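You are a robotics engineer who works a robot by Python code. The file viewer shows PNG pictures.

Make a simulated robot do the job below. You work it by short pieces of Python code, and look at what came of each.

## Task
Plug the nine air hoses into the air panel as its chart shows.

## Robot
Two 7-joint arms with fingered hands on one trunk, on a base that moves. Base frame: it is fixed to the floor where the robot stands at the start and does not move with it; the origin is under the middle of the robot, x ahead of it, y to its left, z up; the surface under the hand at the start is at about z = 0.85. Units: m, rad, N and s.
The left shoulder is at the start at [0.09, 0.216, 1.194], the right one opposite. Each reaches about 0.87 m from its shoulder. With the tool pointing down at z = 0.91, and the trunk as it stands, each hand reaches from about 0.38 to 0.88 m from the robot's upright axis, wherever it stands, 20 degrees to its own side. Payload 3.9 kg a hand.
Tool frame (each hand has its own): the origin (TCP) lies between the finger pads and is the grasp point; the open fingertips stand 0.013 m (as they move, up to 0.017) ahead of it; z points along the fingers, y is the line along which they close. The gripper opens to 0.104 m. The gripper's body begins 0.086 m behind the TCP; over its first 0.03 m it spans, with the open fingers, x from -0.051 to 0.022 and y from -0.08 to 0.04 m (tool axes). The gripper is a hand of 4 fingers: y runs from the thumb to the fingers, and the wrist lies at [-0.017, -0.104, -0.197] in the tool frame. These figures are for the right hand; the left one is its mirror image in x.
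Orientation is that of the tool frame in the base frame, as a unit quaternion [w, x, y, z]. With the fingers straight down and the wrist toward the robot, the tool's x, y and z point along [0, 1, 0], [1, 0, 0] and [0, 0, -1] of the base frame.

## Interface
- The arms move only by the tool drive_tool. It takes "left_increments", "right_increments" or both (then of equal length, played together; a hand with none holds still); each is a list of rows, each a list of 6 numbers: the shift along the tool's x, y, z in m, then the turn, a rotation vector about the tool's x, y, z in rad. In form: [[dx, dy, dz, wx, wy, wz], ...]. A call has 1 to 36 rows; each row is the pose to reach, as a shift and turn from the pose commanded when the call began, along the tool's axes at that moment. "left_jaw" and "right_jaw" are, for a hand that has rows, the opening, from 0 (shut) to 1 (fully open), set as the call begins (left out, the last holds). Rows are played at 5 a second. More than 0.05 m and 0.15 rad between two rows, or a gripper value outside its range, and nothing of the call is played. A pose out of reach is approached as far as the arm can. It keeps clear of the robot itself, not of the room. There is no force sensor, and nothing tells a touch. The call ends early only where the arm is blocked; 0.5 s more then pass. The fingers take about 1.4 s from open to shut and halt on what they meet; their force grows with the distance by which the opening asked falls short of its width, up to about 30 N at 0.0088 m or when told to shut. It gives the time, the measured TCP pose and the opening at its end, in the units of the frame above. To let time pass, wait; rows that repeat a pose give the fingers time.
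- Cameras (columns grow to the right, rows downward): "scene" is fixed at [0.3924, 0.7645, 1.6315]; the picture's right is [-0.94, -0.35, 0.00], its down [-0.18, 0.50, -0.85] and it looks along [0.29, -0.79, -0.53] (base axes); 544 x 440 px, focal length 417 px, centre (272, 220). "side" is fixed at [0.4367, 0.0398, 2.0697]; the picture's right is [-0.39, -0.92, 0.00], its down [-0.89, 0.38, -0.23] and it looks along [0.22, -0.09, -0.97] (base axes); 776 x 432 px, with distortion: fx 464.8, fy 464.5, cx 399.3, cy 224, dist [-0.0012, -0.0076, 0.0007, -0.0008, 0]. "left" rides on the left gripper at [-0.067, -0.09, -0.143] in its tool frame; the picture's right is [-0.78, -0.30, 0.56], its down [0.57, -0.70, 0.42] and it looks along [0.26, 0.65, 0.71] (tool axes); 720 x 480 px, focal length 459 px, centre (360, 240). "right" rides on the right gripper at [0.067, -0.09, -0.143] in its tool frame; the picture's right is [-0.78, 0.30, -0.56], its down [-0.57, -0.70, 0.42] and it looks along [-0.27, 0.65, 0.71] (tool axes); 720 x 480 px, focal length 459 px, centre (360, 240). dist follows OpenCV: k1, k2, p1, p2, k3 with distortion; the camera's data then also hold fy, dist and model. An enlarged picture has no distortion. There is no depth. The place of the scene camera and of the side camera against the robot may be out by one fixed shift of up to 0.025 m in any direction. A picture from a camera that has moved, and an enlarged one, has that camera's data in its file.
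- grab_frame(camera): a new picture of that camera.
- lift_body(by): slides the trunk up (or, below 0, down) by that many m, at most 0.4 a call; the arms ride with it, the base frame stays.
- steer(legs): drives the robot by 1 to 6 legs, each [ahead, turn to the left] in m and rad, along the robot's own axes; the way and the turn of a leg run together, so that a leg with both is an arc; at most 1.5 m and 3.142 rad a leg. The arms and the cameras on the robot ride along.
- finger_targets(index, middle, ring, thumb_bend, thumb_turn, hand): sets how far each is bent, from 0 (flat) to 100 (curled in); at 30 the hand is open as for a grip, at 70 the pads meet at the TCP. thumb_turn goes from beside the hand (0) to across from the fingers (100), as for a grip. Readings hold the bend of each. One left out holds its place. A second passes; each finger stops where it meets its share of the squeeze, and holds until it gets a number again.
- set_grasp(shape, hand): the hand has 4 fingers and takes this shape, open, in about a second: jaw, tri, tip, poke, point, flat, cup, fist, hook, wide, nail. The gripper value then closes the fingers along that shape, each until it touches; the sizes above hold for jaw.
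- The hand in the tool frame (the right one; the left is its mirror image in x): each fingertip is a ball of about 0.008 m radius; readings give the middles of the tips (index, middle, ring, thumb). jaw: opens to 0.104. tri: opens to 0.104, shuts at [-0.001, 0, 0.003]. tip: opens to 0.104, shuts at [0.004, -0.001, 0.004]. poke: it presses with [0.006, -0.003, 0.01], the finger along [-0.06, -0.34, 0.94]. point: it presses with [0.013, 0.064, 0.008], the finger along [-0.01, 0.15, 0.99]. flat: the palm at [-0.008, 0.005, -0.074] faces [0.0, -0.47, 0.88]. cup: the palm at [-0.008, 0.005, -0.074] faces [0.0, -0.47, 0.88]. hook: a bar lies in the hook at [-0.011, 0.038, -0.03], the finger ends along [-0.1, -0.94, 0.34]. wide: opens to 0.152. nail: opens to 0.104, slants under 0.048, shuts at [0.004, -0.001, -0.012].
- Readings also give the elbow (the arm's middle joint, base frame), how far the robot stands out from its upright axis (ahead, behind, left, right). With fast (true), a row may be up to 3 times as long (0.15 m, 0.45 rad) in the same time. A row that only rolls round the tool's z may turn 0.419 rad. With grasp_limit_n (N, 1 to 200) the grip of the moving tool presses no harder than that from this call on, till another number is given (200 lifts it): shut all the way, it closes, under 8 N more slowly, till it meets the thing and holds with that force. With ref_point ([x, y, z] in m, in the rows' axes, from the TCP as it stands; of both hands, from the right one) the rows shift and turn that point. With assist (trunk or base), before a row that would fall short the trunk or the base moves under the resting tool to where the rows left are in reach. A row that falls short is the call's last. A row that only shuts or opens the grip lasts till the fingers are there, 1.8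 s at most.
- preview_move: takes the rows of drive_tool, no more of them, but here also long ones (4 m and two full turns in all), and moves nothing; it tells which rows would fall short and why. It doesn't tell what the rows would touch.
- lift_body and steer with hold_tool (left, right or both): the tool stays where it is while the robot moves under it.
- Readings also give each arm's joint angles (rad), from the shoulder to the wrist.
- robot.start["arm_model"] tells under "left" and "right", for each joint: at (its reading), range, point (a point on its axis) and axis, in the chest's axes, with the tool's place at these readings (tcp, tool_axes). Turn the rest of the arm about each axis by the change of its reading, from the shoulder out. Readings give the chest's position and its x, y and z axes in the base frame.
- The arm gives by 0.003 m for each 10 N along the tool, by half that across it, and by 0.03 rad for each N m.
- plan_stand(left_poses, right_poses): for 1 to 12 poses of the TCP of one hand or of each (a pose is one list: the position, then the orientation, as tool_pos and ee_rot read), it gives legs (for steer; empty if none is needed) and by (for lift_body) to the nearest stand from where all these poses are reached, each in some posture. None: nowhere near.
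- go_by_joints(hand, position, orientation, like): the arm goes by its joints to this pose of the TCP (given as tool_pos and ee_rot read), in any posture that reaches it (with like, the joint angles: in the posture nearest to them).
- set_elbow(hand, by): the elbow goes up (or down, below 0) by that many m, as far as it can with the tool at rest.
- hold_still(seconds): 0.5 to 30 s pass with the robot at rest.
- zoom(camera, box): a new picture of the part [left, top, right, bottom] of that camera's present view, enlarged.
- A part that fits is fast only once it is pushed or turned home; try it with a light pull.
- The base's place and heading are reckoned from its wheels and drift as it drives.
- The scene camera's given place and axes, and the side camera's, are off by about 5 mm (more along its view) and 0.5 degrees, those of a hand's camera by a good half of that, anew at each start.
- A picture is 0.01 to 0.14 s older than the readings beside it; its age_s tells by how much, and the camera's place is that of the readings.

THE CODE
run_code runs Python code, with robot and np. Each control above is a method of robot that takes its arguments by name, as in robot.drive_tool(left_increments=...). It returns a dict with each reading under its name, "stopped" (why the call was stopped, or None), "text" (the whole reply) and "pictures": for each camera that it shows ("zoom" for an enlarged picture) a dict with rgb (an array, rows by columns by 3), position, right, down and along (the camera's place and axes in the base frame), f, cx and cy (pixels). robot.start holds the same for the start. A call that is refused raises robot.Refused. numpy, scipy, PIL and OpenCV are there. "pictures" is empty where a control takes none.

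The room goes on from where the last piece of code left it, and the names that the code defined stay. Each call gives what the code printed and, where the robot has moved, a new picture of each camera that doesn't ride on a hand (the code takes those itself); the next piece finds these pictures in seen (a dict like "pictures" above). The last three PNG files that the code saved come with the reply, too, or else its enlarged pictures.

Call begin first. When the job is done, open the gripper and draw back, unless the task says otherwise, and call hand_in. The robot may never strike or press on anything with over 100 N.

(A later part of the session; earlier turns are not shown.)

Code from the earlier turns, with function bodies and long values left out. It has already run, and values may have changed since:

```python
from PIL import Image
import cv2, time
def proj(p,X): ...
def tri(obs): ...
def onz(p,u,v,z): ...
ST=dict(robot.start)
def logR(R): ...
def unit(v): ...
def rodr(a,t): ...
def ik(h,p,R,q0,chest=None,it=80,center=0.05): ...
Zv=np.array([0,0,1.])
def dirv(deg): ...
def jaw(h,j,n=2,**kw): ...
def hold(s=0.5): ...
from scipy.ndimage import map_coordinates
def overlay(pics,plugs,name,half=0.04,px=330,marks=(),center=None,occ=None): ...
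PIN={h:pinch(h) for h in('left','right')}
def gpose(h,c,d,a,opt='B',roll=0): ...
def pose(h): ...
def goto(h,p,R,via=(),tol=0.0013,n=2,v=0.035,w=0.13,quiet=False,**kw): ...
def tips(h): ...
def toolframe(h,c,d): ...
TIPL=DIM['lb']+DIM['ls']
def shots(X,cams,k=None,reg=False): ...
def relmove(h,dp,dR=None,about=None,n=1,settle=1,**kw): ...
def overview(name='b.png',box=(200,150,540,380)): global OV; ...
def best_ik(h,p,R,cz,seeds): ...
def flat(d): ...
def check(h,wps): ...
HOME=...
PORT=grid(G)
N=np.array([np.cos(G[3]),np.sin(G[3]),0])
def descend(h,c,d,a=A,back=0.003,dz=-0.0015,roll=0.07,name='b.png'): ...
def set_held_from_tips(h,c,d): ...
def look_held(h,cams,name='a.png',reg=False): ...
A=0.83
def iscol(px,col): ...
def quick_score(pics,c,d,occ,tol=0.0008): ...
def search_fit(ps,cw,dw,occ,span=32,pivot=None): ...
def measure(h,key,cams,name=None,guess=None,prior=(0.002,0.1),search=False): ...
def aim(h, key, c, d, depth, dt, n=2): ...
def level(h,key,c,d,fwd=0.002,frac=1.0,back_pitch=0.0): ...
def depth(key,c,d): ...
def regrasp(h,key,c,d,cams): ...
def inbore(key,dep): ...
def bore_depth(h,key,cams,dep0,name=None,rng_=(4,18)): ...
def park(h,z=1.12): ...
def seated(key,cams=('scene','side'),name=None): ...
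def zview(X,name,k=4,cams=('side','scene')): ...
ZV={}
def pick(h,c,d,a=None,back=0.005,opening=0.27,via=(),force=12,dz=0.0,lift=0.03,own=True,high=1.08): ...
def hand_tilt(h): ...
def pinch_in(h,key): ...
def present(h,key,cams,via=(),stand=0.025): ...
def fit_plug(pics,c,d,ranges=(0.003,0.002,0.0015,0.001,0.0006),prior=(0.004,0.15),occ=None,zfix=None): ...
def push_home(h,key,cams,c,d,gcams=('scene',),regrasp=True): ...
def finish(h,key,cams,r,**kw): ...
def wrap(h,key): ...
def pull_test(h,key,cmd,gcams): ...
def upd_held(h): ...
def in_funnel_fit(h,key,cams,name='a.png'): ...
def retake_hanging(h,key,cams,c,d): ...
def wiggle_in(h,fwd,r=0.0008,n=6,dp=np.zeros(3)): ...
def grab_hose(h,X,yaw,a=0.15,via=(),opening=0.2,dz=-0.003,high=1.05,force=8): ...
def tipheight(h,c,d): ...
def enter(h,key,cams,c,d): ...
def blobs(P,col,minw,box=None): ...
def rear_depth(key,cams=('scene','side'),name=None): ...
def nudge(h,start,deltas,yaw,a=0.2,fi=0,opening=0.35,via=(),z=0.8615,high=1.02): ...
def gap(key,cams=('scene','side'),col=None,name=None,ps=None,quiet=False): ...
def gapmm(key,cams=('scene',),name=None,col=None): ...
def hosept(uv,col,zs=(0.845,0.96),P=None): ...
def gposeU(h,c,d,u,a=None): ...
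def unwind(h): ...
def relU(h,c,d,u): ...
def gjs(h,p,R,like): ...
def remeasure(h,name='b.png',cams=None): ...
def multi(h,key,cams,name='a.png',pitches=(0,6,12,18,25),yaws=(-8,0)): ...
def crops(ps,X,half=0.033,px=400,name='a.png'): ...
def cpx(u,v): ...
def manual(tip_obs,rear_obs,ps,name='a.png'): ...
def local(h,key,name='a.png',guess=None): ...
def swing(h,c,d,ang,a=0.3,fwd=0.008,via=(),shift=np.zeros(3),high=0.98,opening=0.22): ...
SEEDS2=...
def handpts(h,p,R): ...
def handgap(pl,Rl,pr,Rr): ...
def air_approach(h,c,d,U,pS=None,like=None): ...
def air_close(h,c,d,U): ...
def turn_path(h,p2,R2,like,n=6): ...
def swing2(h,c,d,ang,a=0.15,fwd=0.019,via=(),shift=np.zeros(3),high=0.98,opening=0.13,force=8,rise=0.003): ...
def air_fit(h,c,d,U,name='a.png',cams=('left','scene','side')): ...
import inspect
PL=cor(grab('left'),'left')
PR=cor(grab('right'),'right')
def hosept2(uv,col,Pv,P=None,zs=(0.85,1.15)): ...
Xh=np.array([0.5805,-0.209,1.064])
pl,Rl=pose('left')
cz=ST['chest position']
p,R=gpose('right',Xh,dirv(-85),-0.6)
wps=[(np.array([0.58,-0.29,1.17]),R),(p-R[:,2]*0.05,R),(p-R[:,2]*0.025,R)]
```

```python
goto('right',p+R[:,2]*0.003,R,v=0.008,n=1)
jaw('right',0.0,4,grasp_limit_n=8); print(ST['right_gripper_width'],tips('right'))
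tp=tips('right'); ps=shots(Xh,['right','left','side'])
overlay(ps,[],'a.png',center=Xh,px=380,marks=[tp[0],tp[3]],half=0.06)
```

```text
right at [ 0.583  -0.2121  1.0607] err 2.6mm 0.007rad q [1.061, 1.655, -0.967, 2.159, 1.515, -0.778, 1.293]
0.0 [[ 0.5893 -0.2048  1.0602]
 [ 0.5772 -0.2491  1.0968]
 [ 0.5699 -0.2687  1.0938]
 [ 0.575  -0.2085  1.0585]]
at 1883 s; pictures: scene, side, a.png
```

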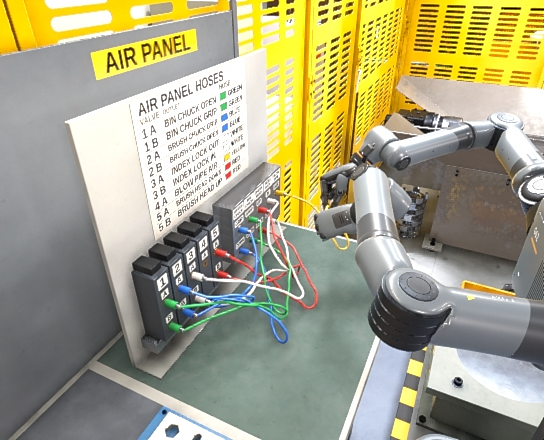

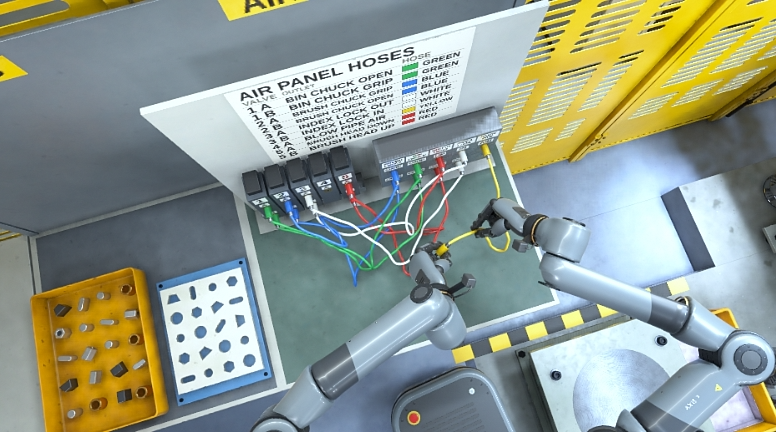

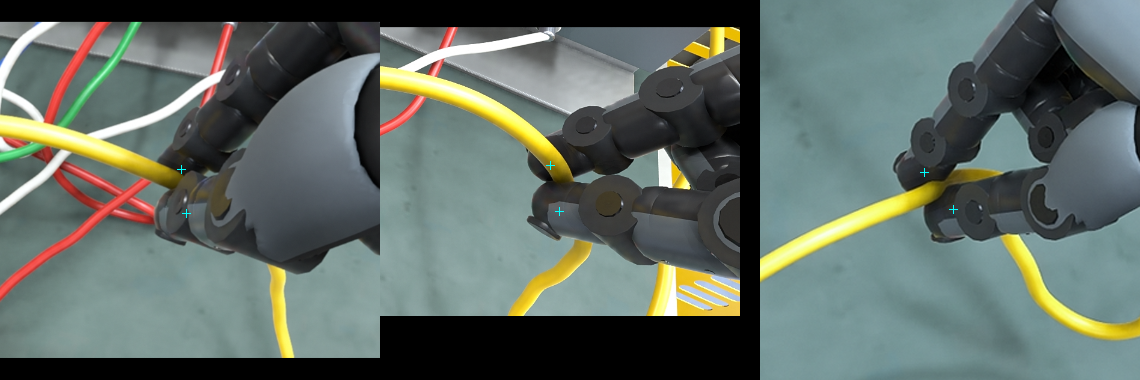

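```python
jaw('right',0.15,3,grasp_limit_n=8)
relmove('right',-R[:,2]*0.005,n=2)
jaw('right',0.0,4,grasp_limit_n=8); print(ST['right_gripper_width'],tips('right'))
tp=tips('right'); ps=shots(Xh,['right','left','side'])
overlay(ps,[],'a.png',center=Xh,px=380,marks=[tp[0],tp[3]],half=0.04)
```

```text
0.0 [[ 0.5895 -0.206   1.0652]
 [ 0.5771 -0.2514  1.1018]
 [ 0.5698 -0.2713  1.099 ]
 [ 0.5733 -0.2104  1.0628]]
at 1893 s; pictures: scene, side, a.png
```

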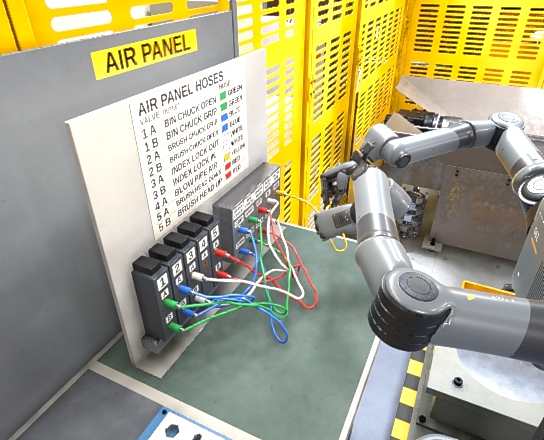

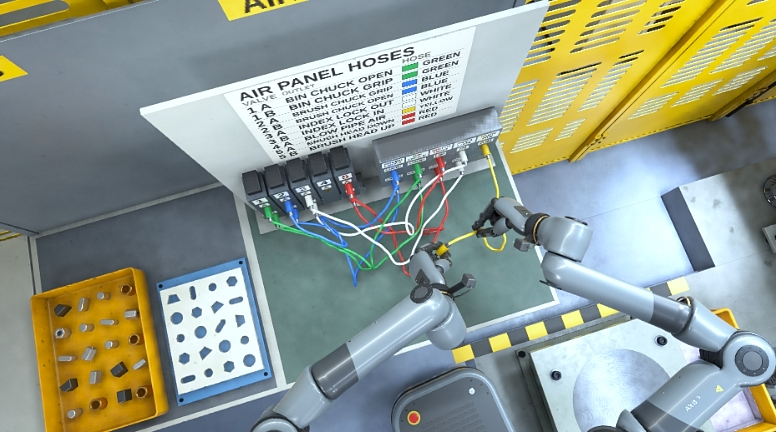

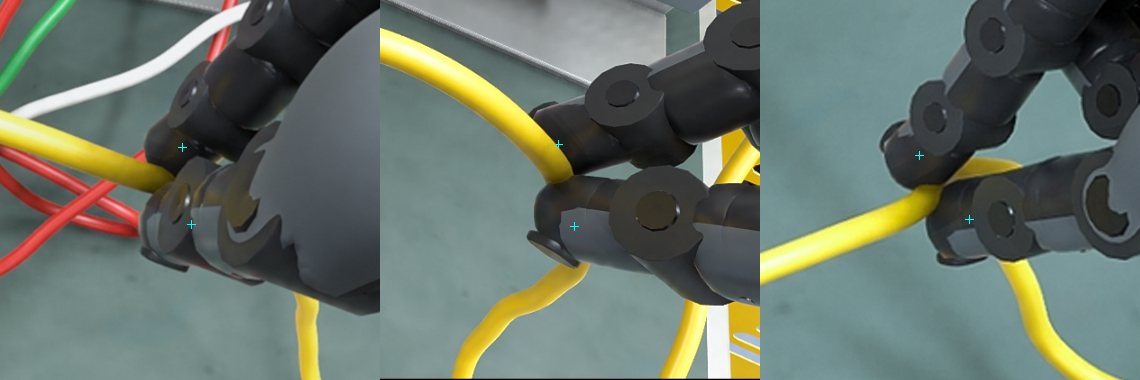

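```python
relmove('right',np.array([0,0.004,0.022]),n=4); print(ST['right_gripper_width'],tips('right'), np.linalg.norm(tips('right')[0]-tips('right')[3]))
tp=tips('right'); Xc=(tp[0]+tp[3])/2; ps=shots(Xc,['right','left','side'])
overlay(ps,[],'a.png',center=Xc,px=380,marks=[tp[0],tp[3]],half=0.06)
```

```text
0.0 [[ 0.5887 -0.2021  1.0866]
 [ 0.5779 -0.2506  1.1283]
 [ 0.5708 -0.2702  1.1239]
 [ 0.5726 -0.2065  1.0842]] 0.01693044594805469
at 1898 s; pictures: scene, side, a.png
```

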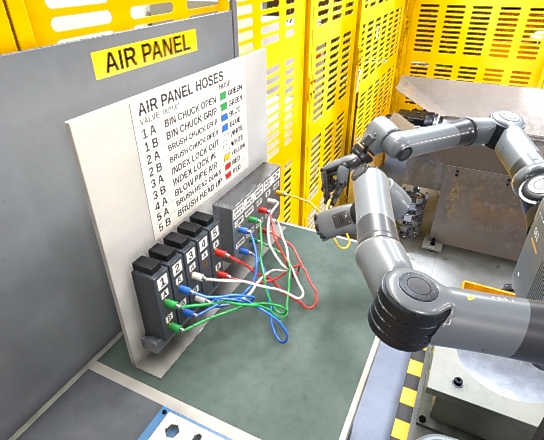

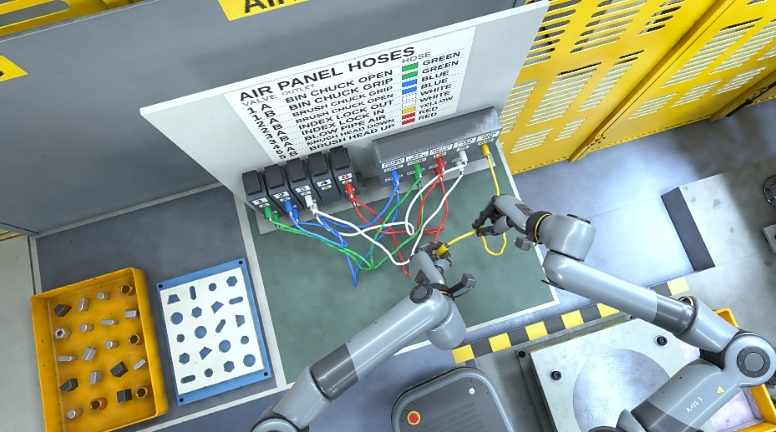

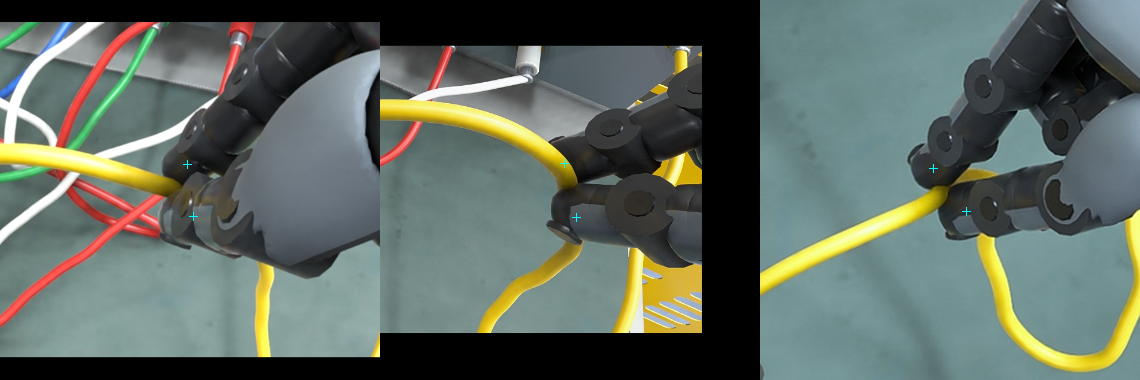

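```python
relmove('right',np.array([0,0.006,0.025]),n=4)
jaw('left',0.15,3,grasp_limit_n=12); jaw('left',0.3,3); jaw('left',0.55,4)
tp=tips('right'); Xc=np.array([0.58,-0.16,1.07]); ps=shots(Xc,['right','left','side'])
overlay(ps,[],'a.png',center=Xc,px=380,marks=[tp[0],tp[3]],half=0.1)
```

```text
at 1904 s; pictures: scene, side, a.png
```

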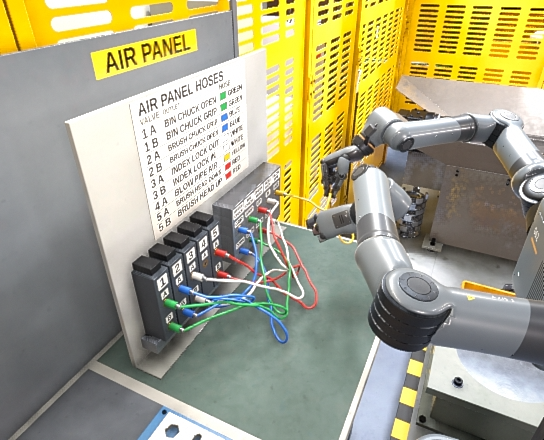

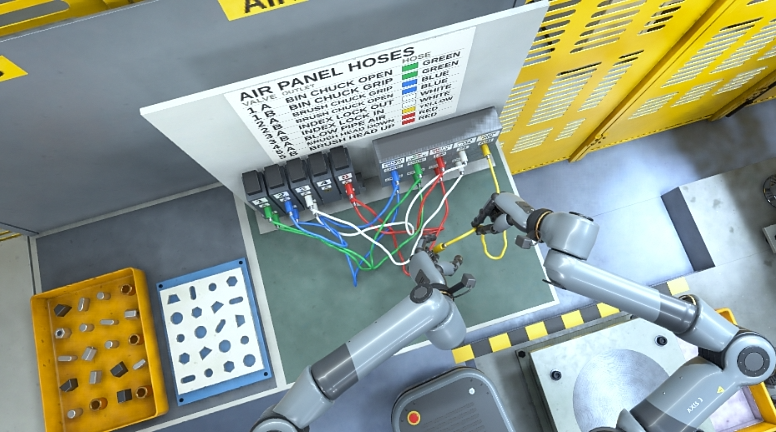

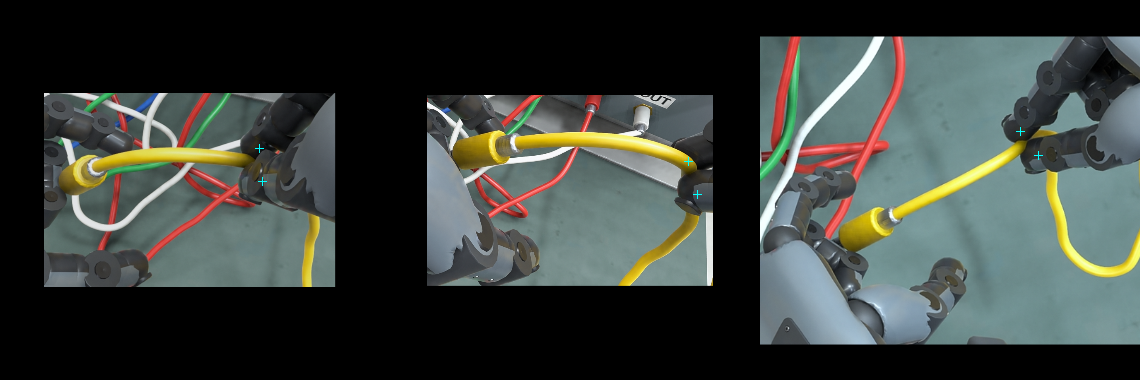

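```python
relmove('left',np.array([-0.005,0.03,-0.012]),n=8)
relmove('left',np.array([-0.015,0.07,0.0]),n=6); hold(4)
tp=tips('right'); Xc=np.array([0.58,-0.16,1.06]); ps=shots(Xc,['right','left','side','scene'],k=None)
overlay(ps,[],'a.png',center=Xc,px=340,marks=[tp[0],tp[3]],half=0.1)
```

```text
at 1912 s; pictures: scene, side, a.png
```

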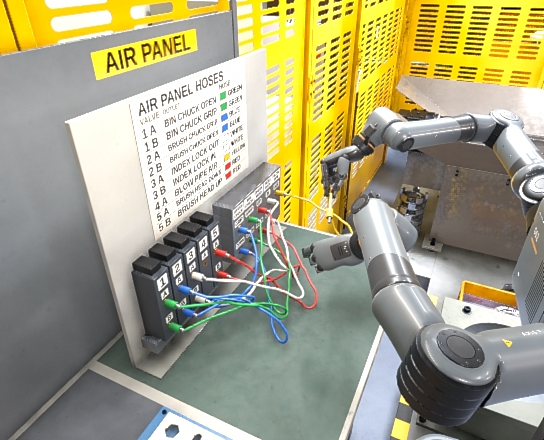

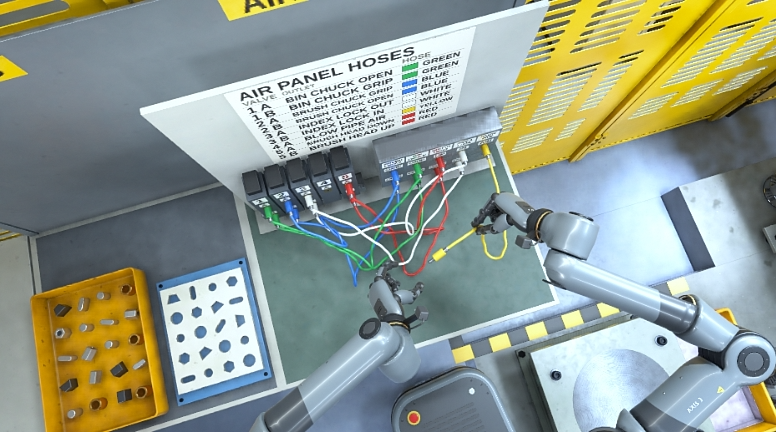

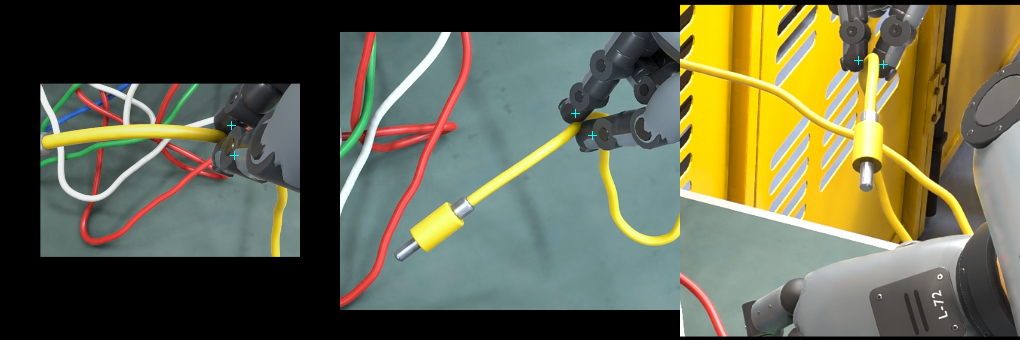

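```python
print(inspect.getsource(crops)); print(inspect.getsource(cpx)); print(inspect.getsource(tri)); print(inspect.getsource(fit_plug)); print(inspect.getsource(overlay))
ps=shots(np.array([0.565,-0.10,1.08]),['right','side','scene'],k=None)
crops(ps,np.array([0.565,-0.10,1.08]),0.06,'a.png')
```

```text
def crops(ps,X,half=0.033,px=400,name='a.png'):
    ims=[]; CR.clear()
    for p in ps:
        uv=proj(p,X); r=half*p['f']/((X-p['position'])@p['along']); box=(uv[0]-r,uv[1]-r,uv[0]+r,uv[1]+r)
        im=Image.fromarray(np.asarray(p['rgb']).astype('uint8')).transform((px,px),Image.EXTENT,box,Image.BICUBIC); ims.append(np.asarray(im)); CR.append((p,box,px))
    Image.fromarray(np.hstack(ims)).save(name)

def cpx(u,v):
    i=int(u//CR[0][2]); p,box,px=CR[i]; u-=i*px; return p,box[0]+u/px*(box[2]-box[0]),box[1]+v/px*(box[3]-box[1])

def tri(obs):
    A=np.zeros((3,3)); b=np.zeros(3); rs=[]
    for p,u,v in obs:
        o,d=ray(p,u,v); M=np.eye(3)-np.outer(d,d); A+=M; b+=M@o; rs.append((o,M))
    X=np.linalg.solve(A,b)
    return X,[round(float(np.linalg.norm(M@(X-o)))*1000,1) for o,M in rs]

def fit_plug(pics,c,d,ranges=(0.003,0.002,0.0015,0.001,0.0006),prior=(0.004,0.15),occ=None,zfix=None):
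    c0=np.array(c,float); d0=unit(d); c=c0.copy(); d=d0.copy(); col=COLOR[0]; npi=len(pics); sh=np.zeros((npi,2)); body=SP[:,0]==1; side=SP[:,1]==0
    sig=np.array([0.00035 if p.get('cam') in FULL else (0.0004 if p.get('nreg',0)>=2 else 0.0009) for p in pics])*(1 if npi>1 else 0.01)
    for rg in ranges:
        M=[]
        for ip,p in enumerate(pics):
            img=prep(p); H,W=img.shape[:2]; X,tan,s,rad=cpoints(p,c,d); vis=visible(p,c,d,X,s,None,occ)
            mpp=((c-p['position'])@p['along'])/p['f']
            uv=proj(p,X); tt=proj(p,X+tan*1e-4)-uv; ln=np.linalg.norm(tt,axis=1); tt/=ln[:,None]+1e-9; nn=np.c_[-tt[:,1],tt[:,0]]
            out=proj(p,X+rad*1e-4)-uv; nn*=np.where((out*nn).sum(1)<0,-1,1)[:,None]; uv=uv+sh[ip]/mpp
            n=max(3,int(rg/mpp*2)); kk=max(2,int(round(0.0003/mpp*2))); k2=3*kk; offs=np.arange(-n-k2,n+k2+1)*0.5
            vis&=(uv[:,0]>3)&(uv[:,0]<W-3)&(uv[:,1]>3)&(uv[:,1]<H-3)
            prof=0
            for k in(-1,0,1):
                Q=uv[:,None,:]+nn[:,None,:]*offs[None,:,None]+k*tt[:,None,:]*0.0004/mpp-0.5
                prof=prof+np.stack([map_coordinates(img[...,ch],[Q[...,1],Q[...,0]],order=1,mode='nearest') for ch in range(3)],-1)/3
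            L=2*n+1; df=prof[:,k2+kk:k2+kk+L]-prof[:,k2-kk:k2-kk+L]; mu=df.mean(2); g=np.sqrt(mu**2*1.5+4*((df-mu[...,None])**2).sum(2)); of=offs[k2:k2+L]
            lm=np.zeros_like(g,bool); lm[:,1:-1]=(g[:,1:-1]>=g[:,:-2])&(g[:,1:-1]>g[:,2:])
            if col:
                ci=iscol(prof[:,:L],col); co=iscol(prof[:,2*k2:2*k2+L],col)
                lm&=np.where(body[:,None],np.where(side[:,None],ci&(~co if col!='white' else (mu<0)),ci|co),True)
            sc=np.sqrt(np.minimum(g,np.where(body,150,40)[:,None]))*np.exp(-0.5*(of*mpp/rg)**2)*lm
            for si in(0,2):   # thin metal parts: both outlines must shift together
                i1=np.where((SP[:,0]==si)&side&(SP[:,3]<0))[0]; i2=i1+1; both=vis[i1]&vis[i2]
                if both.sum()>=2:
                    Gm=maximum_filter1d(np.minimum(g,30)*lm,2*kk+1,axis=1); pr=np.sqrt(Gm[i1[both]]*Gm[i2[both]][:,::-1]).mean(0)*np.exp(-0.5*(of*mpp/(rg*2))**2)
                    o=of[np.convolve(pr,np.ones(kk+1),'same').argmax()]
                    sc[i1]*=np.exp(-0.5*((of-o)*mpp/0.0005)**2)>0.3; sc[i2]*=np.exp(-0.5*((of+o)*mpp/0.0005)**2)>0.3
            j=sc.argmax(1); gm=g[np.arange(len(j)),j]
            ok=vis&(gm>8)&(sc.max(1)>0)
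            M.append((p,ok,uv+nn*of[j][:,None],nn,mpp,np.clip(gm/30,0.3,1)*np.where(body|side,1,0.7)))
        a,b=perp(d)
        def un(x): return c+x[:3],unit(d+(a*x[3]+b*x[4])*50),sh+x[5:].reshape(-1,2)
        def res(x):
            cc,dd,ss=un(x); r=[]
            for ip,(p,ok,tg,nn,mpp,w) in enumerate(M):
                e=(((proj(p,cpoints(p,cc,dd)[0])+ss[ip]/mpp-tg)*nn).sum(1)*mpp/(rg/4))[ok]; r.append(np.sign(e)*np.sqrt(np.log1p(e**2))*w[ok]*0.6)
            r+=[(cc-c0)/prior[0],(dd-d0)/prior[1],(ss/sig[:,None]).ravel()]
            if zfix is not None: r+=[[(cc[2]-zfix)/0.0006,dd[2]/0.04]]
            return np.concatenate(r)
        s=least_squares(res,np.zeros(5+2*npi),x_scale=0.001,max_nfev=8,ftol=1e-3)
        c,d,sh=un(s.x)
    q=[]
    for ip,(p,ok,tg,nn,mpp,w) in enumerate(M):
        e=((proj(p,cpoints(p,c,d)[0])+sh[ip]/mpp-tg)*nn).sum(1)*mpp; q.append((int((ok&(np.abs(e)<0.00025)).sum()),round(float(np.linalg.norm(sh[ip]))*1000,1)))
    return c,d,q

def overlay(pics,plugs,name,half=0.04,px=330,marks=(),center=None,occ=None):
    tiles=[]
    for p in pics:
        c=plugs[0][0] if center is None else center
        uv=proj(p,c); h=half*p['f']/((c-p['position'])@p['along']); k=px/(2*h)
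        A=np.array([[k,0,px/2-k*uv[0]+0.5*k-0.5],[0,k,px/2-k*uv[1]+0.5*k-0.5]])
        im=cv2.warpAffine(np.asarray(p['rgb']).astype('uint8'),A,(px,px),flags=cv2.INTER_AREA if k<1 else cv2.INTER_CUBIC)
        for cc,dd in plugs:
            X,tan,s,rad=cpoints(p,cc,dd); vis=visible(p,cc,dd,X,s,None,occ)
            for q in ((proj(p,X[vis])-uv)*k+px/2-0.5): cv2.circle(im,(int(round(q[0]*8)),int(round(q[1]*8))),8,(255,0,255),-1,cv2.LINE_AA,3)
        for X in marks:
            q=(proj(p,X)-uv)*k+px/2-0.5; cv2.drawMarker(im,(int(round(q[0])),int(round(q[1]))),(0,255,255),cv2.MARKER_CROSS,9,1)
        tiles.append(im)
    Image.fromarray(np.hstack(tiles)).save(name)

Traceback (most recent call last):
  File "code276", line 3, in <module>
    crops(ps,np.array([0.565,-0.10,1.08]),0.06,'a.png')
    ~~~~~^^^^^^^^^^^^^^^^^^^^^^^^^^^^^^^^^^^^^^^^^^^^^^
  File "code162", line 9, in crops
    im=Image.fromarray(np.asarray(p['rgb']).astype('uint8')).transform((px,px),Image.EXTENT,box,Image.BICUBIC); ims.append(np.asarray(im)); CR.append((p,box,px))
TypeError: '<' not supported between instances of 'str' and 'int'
at 1912 s; pictures: 6773_zoom.png, 6774_zoom.png, 6775_zoom.png
```

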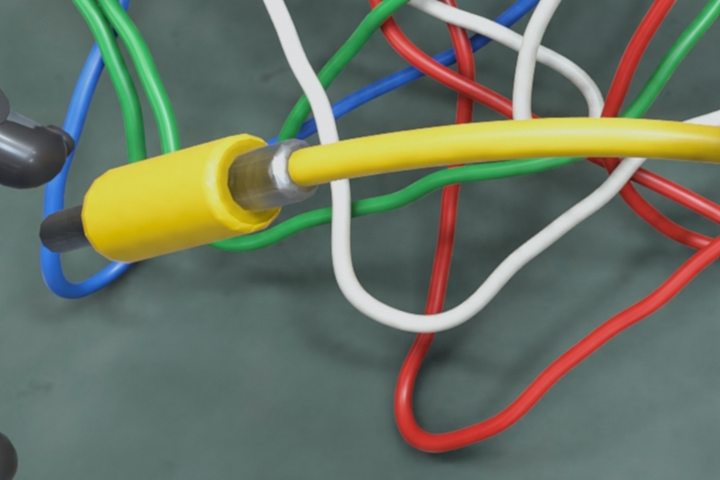

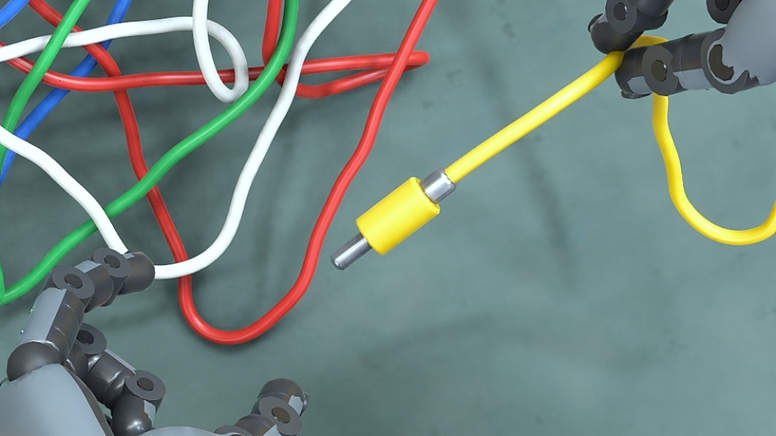

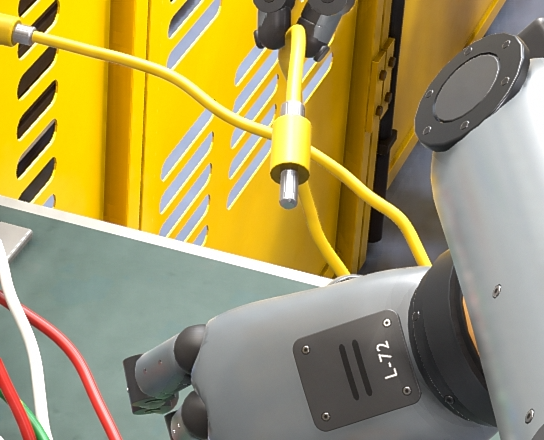

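```python
Xt,e1=tri([(ps[0],48,232),(ps[1],338,262),(ps[2],289,203)]); Xf,e2=tri([(ps[0],295,168),(ps[1],448,178),(ps[2],294,104)]); print(Xt,e1,Xf,e2,np.linalg.norm(Xt-Xf),TIPL)
d=unit(Xt-Xf); c=Xt-d*TIPL
c,d,q=fit_plug(ps,c,d); print(c,d,q); overlay(ps,[(c,d)],'a.png')
HR=toolframe('right',c,d); print(HR, pose('right')[0], pose('left')[0], ST['left_joint angles'], SEEDS2)
```

```text
[ 0.5528 -0.0727  1.1072] [1.1, 1.1, 0.6] [ 0.5628 -0.119   1.1248] [0.8, 0.5, 0.4] 0.05052862964084521 0.0275
[ 0.5591 -0.0987  1.115 ] [-0.2053  0.9282 -0.3105] [(54, 1.3), (39, 0.2), (33, 0.0)]
(array([ 0.0813, -0.0409,  0.0588]), array([ 0.5338, -0.3246,  0.7808])) [ 0.5822 -0.2045  1.1137] [ 0.5508 -0.0176  1.0492] [1.489, 1.084, -1.206, 2.03, -2.138, 1.157, -0.859] [[1.1, 0.8, -1.0, 1.3, 1.6, -0.5, -1.3], [1.5, 0.5, -1.3, 1.3, 1.0, -1.5, 0.3], [1.0, 0.2, -0.5, 1.0, 0.3, -1.5, 1.3], [0.9, 1.0, -1.3, 1.6, -0.1, 0.5, 0.8], [0.5, 0.5, -1, 1.5, -1, -1, 2], [1.2, 1.2, -1.2, 1.2, -0.7, 1.2, 1.5], [1.2, 1.2, -1.2, 1.5, 0.5, 1.0, -0.5]]
at 1912 s; pictures: a.png
```

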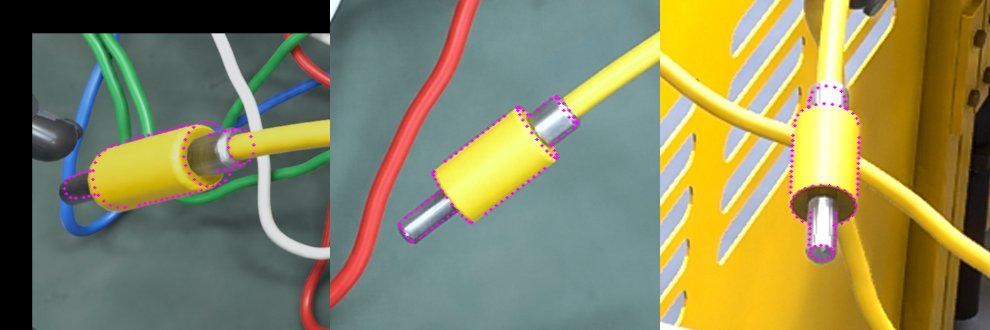

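```python
ch=ST['chest position']; pr,Rr=pose('right'); qr0=np.array(ST['right_joint angles']); ql0=np.array(ST['left_joint angles'])
pI,RI=gpose('left',PORT['4A']-N*0.035,N,A,'B',0)
qI,e,mg=ik('left',pI,RI,ql0,ch,center=0.0); print('insert',np.round(qI,2),e,mg)
print(best_ik('left',pI,RI,ch[2],SEEDS2+[ql0]))
res=[]
C=np.array([0.56,-0.03,1.07])
dh=flat(d); side=np.cross(Zv,dh)
for psi in (0,-20,-40,-60):
  for th in (0,20,40):
    for phi in (0,30,60):
        G=rodr(Zv,np.radians(psi))@rodr(side,np.radians(th))@rodr(dh,np.radians(phi))
        R2=G@Rr; d2=R2@HR[1]; p2=C-R2@HR[0]
        best=None
        for ua in (0,20,40,60,80,100):
            up=unit(Zv-d2*(d2@Zv)); U=rodr(d2,-np.radians(ua))@up
            pG,RG=gposeU('left',C-d2*0.0065,d2,U)
            g=min(handgap(pG,RG,p2,R2)[0],handgap(pG+U*0.04,RG,p2,R2)[0])
            if g>0.02: res.append((psi,th,phi,ua,g,p2,R2,d2,U,pG,RG))
print(len(res))
out=[]
for r in res:
    psi,th,phi,ua,g,p2,R2,d2,U,pG,RG=r
    ang=np.linalg.norm(logR(RG.T@RI))
    if ang>2.0: continue
    ql,el,ml=ik('left',pG,RG,qI,ch,center=0.0)
    if el>0.002 or ml<0.15: continue
    qr,er,mr=ik('right',p2,R2,qr0,ch,center=0.0)
    if er>0.002 or mr<0.1: continue
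    out.append((round(ang,2),psi,th,phi,ua,g,round(ml,2),round(mr,2),np.round(d2,2),np.round(U,2),np.round(ql,1),r))
out.sort(key=lambda a:a[0])
for o in out[:40]: print(*o[:-1])
Image.new('RGB',(8,8)).save('z.png')
```

```text
insert [ 1.99  0.67 -2.36  1.02 -2.34 -0.51 -2.48] 4.840693288005757e-16 0.2075211560899488
(np.float64(1.13), array([ 1.1,  0.7, -0.8,  1.4,  1.5, -0.6, -1.1]))
0
at 1912 s; pictures: z.png
```

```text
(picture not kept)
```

```python
qI=ik('left',pI,RI,np.array([1.1,0.7,-0.8,1.4,1.5,-0.6,-1.1]),ch,center=0.0)[0]; print(np.round(qI,2))
for th in (0,30,60):
  for phi in (-30,0,30,60,90):
    G=rodr(side,np.radians(th))@rodr(dh,np.radians(phi))
    R2=G@Rr; d2=R2@HR[1]; p2=C-R2@HR[0]; row=[]
    for ua in (-60,0,30,60,90,120,150):
        up=unit(Zv-d2*(d2@Zv)); U=rodr(d2,-np.radians(ua))@up
        pG,RG=gposeU('left',C-d2*0.0065,d2,U); g=handgap(pG,RG,p2,R2); row.append('%6.3f(%d,%d)'%(g[0],*g[1]))
    print(th,phi,np.round(d2,2),np.round(R2[:,2],2),*row)
print(np.round(U,2))
Image.new('RGB',(8,8)).save('z.png')
```

```text
[ 1.08  0.77 -0.8   1.38  1.49 -0.62 -1.12]
0 -30 [-0.05  0.96 -0.27] [ 0.39  0.65 -0.65]  0.023(13,3) -0.023(13,10) -0.035(12,13) -0.007(12,12)  0.004(10,8)  0.004(9,7)  0.009(9,7)
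0 0 [-0.21  0.93 -0.31] [ 0.    0.57 -0.82]  0.006(13,9) -0.033(13,10) -0.005(12,12)  0.004(10,8)  0.004(9,7)  0.009(9,7)  0.008(9,6)
0 30 [-0.36  0.89 -0.27] [-0.42  0.47 -0.78] -0.025(13,10) -0.002(12,12)  0.005(10,8)  0.004(9,7)  0.010(9,7)  0.008(9,6)  0.008(9,0)
0 60 [-0.47  0.87 -0.16] [-0.75  0.4  -0.52] -0.032(13,10)  0.005(10,8)  0.004(9,7)  0.010(9,7)  0.008(9,6)  0.008(9,0)  0.010(9,0)
0 90 [-0.51  0.86  0.  ] [-0.92  0.36 -0.13] -0.005(12,12)  0.004(9,7)  0.009(9,7)  0.008(9,6)  0.009(9,0)  0.010(9,0)  0.018(9,1)
30 -30 [ 0.    0.71 -0.71] [ 0.48  0.26 -0.84]  0.022(13,3) -0.016(13,10) -0.045(12,13) -0.016(12,12)  0.001(10,8)  0.006(9,7)  0.006(9,7)
30 0 [-0.14  0.65 -0.74] [ 0.11  0.09 -0.99]  0.006(13,9) -0.033(13,10) -0.005(12,12)  0.004(10,8)  0.004(9,7)  0.009(9,7)  0.008(9,6)
30 30 [-0.3   0.64 -0.71] [-0.32  0.02 -0.95] -0.032(12,13)  0.001(10,8)  0.006(9,8)  0.004(9,7)  0.008(13,4)  0.010(9,6)  0.007(9,0)
30 60 [-0.42  0.67 -0.61] [-0.68  0.07 -0.73] -0.024(13,10)  0.006(9,8)  0.004(9,7)  0.008(13,4)  0.011(9,6)  0.007(9,0)  0.013(9,1)
30 90 [-0.48  0.74 -0.48] [-0.89  0.23 -0.38]  0.001(10,8)  0.004(9,7)  0.008(13,4)  0.011(9,6)  0.007(9,0)  0.013(9,1)  0.020(13,3)
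60 -30 [ 0.1   0.27 -0.96] [ 0.57 -0.17 -0.8 ]  0.018(9,1)  0.006(13,9) -0.024(13,10) -0.033(13,10) -0.005(12,12)  0.004(10,8)  0.004(9,7)
60 0 [-0.04  0.2  -0.98] [ 0.22 -0.4  -0.89]  0.006(13,9) -0.033(13,10) -0.005(12,12)  0.004(10,8)  0.004(9,7)  0.009(9,7)  0.008(9,6)
60 30 [-0.2   0.2  -0.96] [-0.21 -0.45 -0.87] -0.033(13,10)  0.004(10,8)  0.004(9,7)  0.009(9,7)  0.008(9,6)  0.009(9,0)  0.010(9,0)
60 60 [-0.34  0.27 -0.9 ] [-0.6  -0.31 -0.74]  0.002(13,10)  0.004(9,7)  0.009(13,4)  0.009(9,6)  0.008(9,0)  0.011(9,0)  0.019(9,1)
60 90 [-0.41  0.4  -0.82] [-0.84 -0.01 -0.54]  0.003(10,8)  0.008(9,7)  0.008(9,6)  0.009(9,0)  0.009(9,0)  0.017(9,1)  0.023(13,3)
[ 0.16 -0.86 -0.49]
at 1912 s; pictures: z.png
```

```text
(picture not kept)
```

```python
for h in ('left','right'):
    print(h,'4A',best_ik(h,*gpose(h,PORT['4A']-N*0.02,N,A),ch[2],SEEDS2))
    for yaw in (0,20,40,60,80,100):
        p_,R_=gpose(h,np.array([0.53,-0.05,0.8588]),dirv(yaw),A)
        print(h,yaw,best_ik(h,p_,R_,ch[2],SEEDS2))
overview('a.png')
```

```text
left 4A (np.float64(1.07), array([ 1.1,  0.7, -0.7,  1.3,  1.5, -0.7, -1.2]))
left 0 (np.float64(0.52), array([ 1. ,  0.9, -1.6,  2. , -0.4, -0.6,  0.8]))
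left 20 (np.float64(0.59), array([ 0.2,  0.3, -0.9,  1.9, -0.5, -0.9,  0. ]))
left 40 (np.float64(0.64), array([ 0.4,  0.2, -1.1,  1.8, -0.6, -1.3,  0.4]))
left 60 (np.float64(0.39), array([ 0.5,  0. , -1.1,  1.5, -0.7, -1.6,  0.6]))
left 80 (np.float64(0.17), array([ 0.6, -0.2, -1. ,  1.2, -0.8, -1.8,  0.7]))
left 100 (np.float64(0.02), array([ 1.6, -0.1, -1.9,  1.1,  1.1, -2. ,  1.7]))
right 4A (np.float64(0.93), array([ 1.5,  0.5, -1.5,  1.2,  0.7, -0.3,  0.1]))
right 0 (np.float64(0.44), array([ 0.8,  1.2, -1.4,  2.1, -0.6, -0.4,  0.9]))
right 20 (np.float64(0.65), array([ 0.6,  1.1, -1.1,  1.9, -0.9,  0.2,  1. ]))
right 40 (np.float64(0.86), array([ 0.6,  1. , -1. ,  1.7, -0.7,  0.7,  0.7]))
right 60 (np.float64(1.0), array([ 1. ,  1. , -1.5,  1.4, -0.3,  1. ,  0.3]))
right 80 (np.float64(0.54), array([ 1. ,  0.8, -1.4,  1.1, -0.5,  1.5,  0.3]))
right 100 (np.float64(0.13), array([ 1.2,  0.5, -1.5,  0.6, -0.5,  1.9,  0. ]))
at 1912 s; pictures: a.png
```

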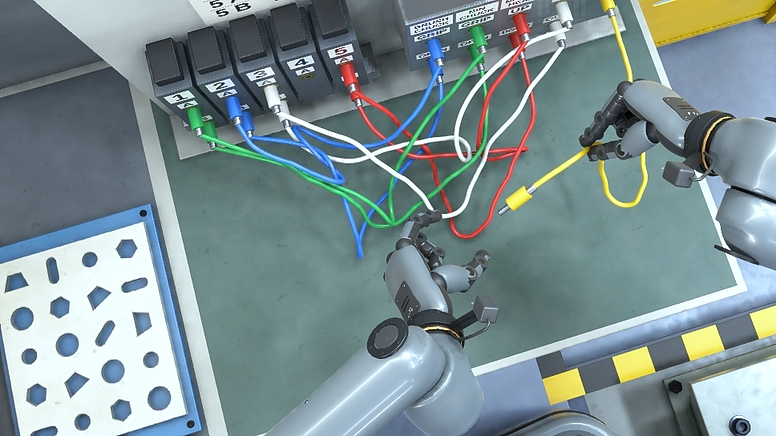

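```python
for uv in [(465,237),(745,318),(500,368),(525,150),(360,258)]: print(uv,onz(OV,*uv,0.855))
pl,Rl=pose('left')
wps=[(np.array([0.53,0.12,1.13]),Rl),HOME['left']]
if check('left',wps): goto('left',*wps[-1],via=wps[:-1],n=0,v=0.04)
print(ST['left_joint angles'],ST['chest position'])
pr,Rr=pose('right'); R2=rodr(Zv,np.radians(-30))@Rr
p2=np.array([0.49,-0.24,1.0])
wps=[(np.array([0.52,-0.22,1.08]),rodr(Zv,np.radians(-15))@Rr),(p2,R2)]
if check('right',wps+[(np.array([0.49,-0.24,0.866]),R2)]): goto('right',p2,R2,via=wps[:-1],v=0.015,w=0.08,n=0)
overview('a.png')
```

```text
(465, 237) [ 0.5711 -0.0437  0.855 ]
(745, 318) [ 0.3174 -0.3524  0.855 ]
(500, 368) [ 0.389  -0.0162  0.855 ]
(525, 150) [ 0.652  -0.1729  0.855 ]
(360, 258) [0.6021 0.1029 0.855 ]
PREVIEW left hand would fall short: row 2 (row 2: joint 7 at its end (1 is at the shoulder); short by 0.243 m and 1.117 rad; another posture of the arm reaches the last pose; with assist the robot looks for a place from which the rows are in reach)
left fingertips at the last pose, as now bent (base frame): [[0.579, 0.547, 1.071], [0.539, 0.566, 1.121], [0
[1.489, 1.084, -1.206, 2.03, -2.138, 1.157, -0.859] [0.0002, -0.0025, 1.1617]
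right at [ 0.4916 -0.2418  1.    ] err 2.4mm 0.007rad q [-0.068, 2.513, -0.309, 2.51, 0.41, -0.358, 2.995]
at 1917 s; pictures: scene, side, a.png
```

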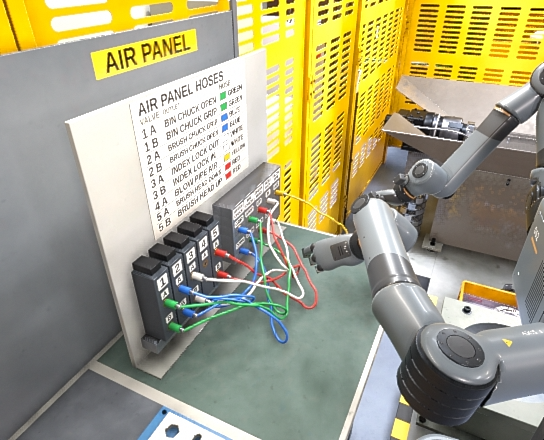

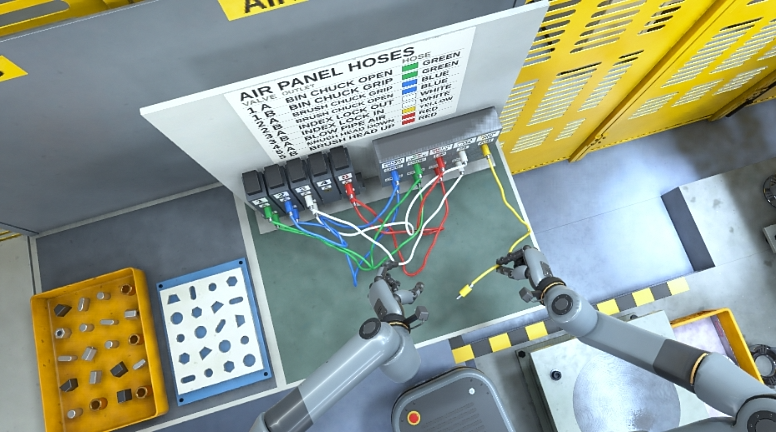

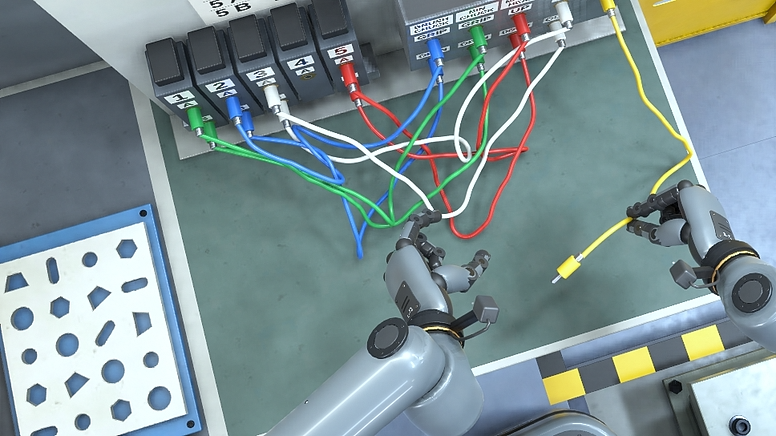

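```python
pl,Rl=pose('left')
wps=[(np.array([0.53,0.05,1.11]),Rl),(np.array([0.52,0.28,1.15]),rodr(Zv,0.4)@Rl)]
if check('left',wps): goto('left',*wps[-1],via=wps[:-1],n=0,v=0.04)
print(best_ik('left',*HOME['left'],ch[2],SEEDS2))
b=best_ik('left',*HOME['left'],ch[2],SEEDS2)
print(gjs('left',*HOME['left'],b[1]))
print(ST['left_joint angles'],pose('right')[0])
tp=tips('right'); Xc=np.array([0.48,-0.19,0.99]); ps=shots(Xc,['right','side','scene'],k=None)
overlay(ps,[],'a.png',center=Xc,px=400,marks=[tp[0],tp[3]],half=0.1)
```

```text
left at [0.5207 0.2779 1.1495] err 2.3mm 0.007rad q [1.347, 2.047, -1.037, 2.176, -1.634, 1.0, -1.236]
(np.float64(0.76), array([-0. ,  1.2,  0.5,  1.8,  1.5, -1.1, -1.2]))
gjs [-0.04  1.23  0.53  1.74  1.47 -1.13 -1.25] xmax 0.649 zmin 1.080 y 0.11 0.58
left gj None [0.5601, 0.58, 1.0804] [-0.164, 1.356, 0.522, 1.737, 1.599, -0.99, -1.25]
True
[-0.164, 1.356, 0.522, 1.737, 1.599, -0.99, -1.25] [ 0.4913 -0.2411  0.9981]
at 1926 s; pictures: scene, side, a.png
```

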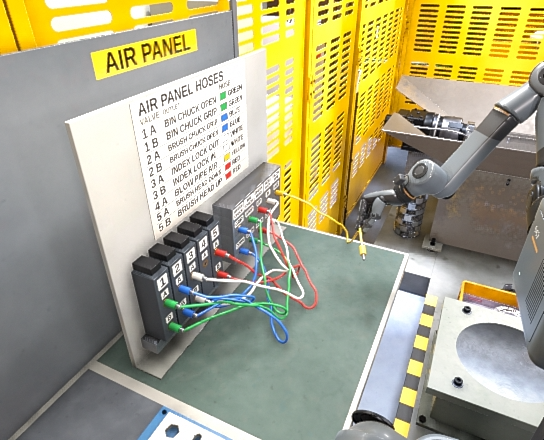

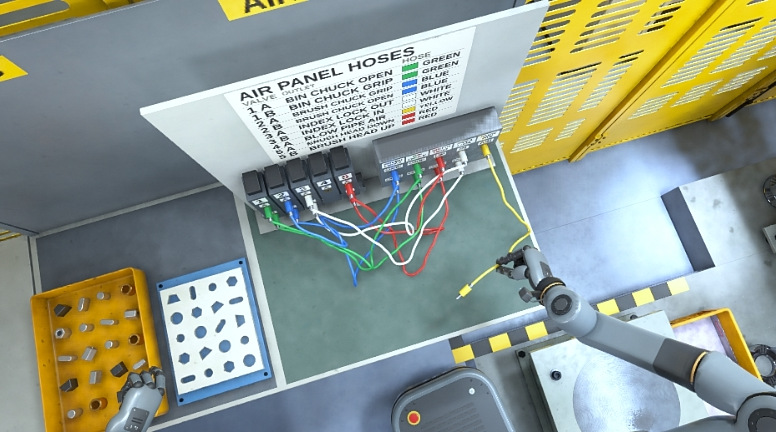

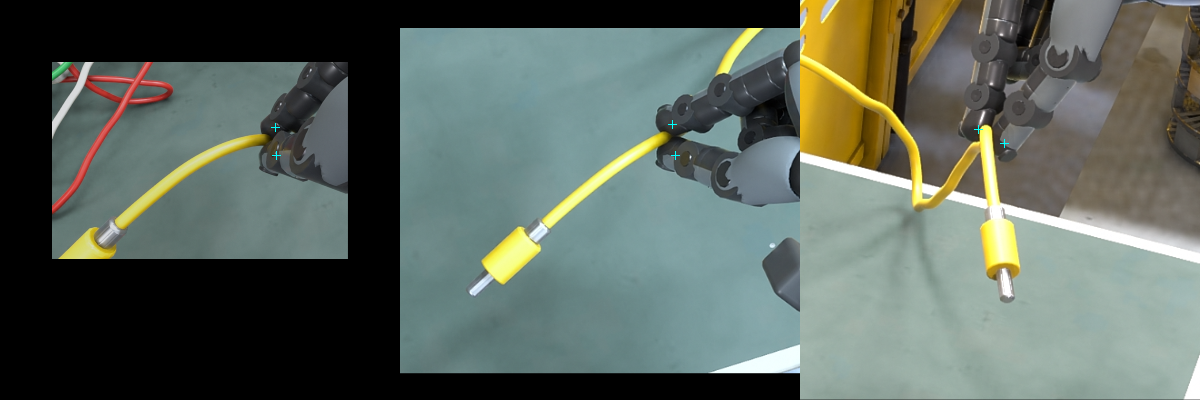

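```python
for yaw in (70,80,90,100,110):
    print(yaw,best_ik('right',*gpose('right',np.array([0.50,-0.13,0.8588]),dirv(yaw),A),ch[2],SEEDS2))
pr,Rr=pose('right'); R3=rodr(Zv,np.radians(12))@Rr
wps=[(np.array([0.545,-0.215,0.98]),R3),(np.array([0.55,-0.21,0.885]),R3)]
if check('right',wps+[(np.array([0.48,-0.23,0.872]),R3)]): goto('right',*wps[-1],via=wps[:-1],v=0.012,w=0.08,n=0)
overview('a.png')
tp=tips('right'); Xc=np.array([0.53,-0.17,0.87]); ps=shots(Xc,['right','scene'],k=None)
overlay(ps,[],'b.png',center=Xc,px=400,marks=[tp[0],tp[3]],half=0.1)
```

```text
70 (np.float64(0.67), array([ 0.9,  1.1, -1.3,  1.4, -0.5,  1.3,  0.3]))
80 (np.float64(0.48), array([ 1. ,  1. , -1.4,  1.2, -0.5,  1.5,  0.2]))
90 (np.float64(0.31), array([ 1. ,  0.9, -1.4,  1.1, -0.5,  1.7,  0.1]))
100 (np.float64(0.15), array([ 1.1,  0.8, -1.5,  0.9, -0.6,  1.9, -0. ]))
110 None
right at [ 0.5488 -0.2072  0.8873] err 3.8mm 0.007rad q [-1.18, 2.417, 0.559, 2.056, 0.086, -0.374, 2.99]
at 1931 s; pictures: scene, side, a.png, b.png
```

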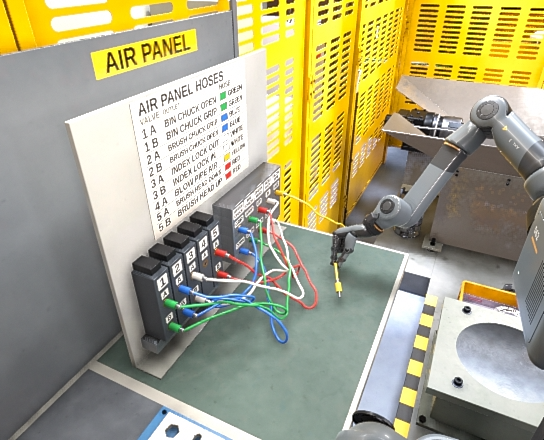

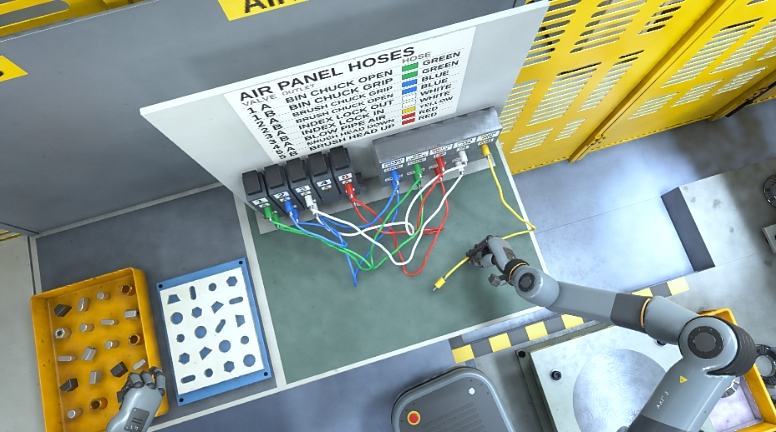

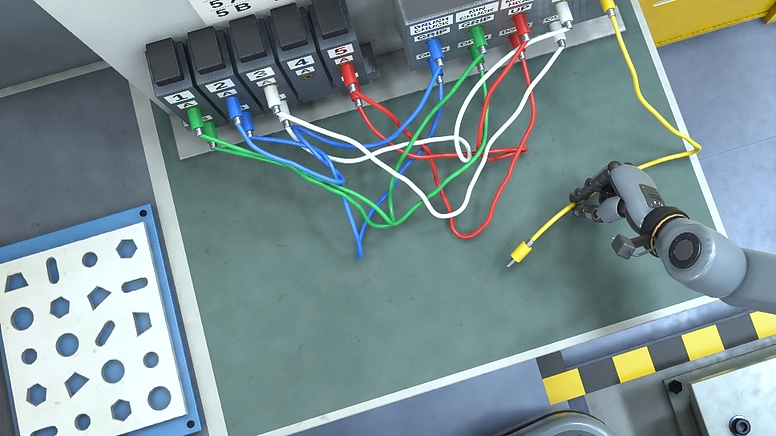

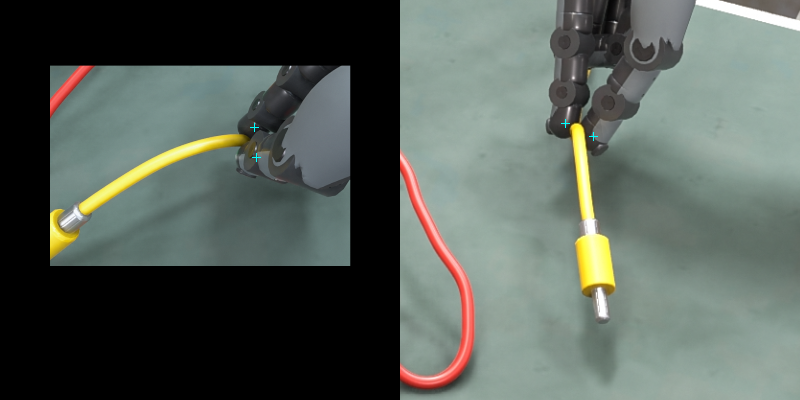

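```python
pr,Rr=pose('right')
wps=[(np.array([0.55,-0.21,0.865]),Rr),(np.array([0.47,-0.22,0.865]),Rr)]
if check('right',wps): goto('right',*wps[-1],via=wps[:-1],v=0.006,w=0.08,n=0)
print(tips('right'))
overview('a.png')
tp=tips('right'); Xc=np.array([0.49,-0.17,0.87]); ps=shots(Xc,['right','scene'],k=None)
overlay(ps,[],'b.png',center=Xc,px=400,marks=[tp[0],tp[3]],half=0.1)
```

```text
PREVIEW right hand would fall short: row 1, 2 (row 1: joint 1, 7 at its end (1 is at the shoulder); short by 0.023 m and 0.0 rad; another posture of the arm reaches the last pose; with assist the robot looks for a place from which the rows are in reach)
right fingertips at the last pose, as now bent (base frame): [[0.478, -0.216, 0.864], [0.454, -0.259, 0.
[[ 0.5562 -0.2023  0.8875]
 [ 0.5324 -0.2441  0.9289]
 [ 0.5196 -0.2606  0.9246]
 [ 0.541  -0.2008  0.8845]]
at 1931 s; pictures: scene, side, a.png, b.png
```

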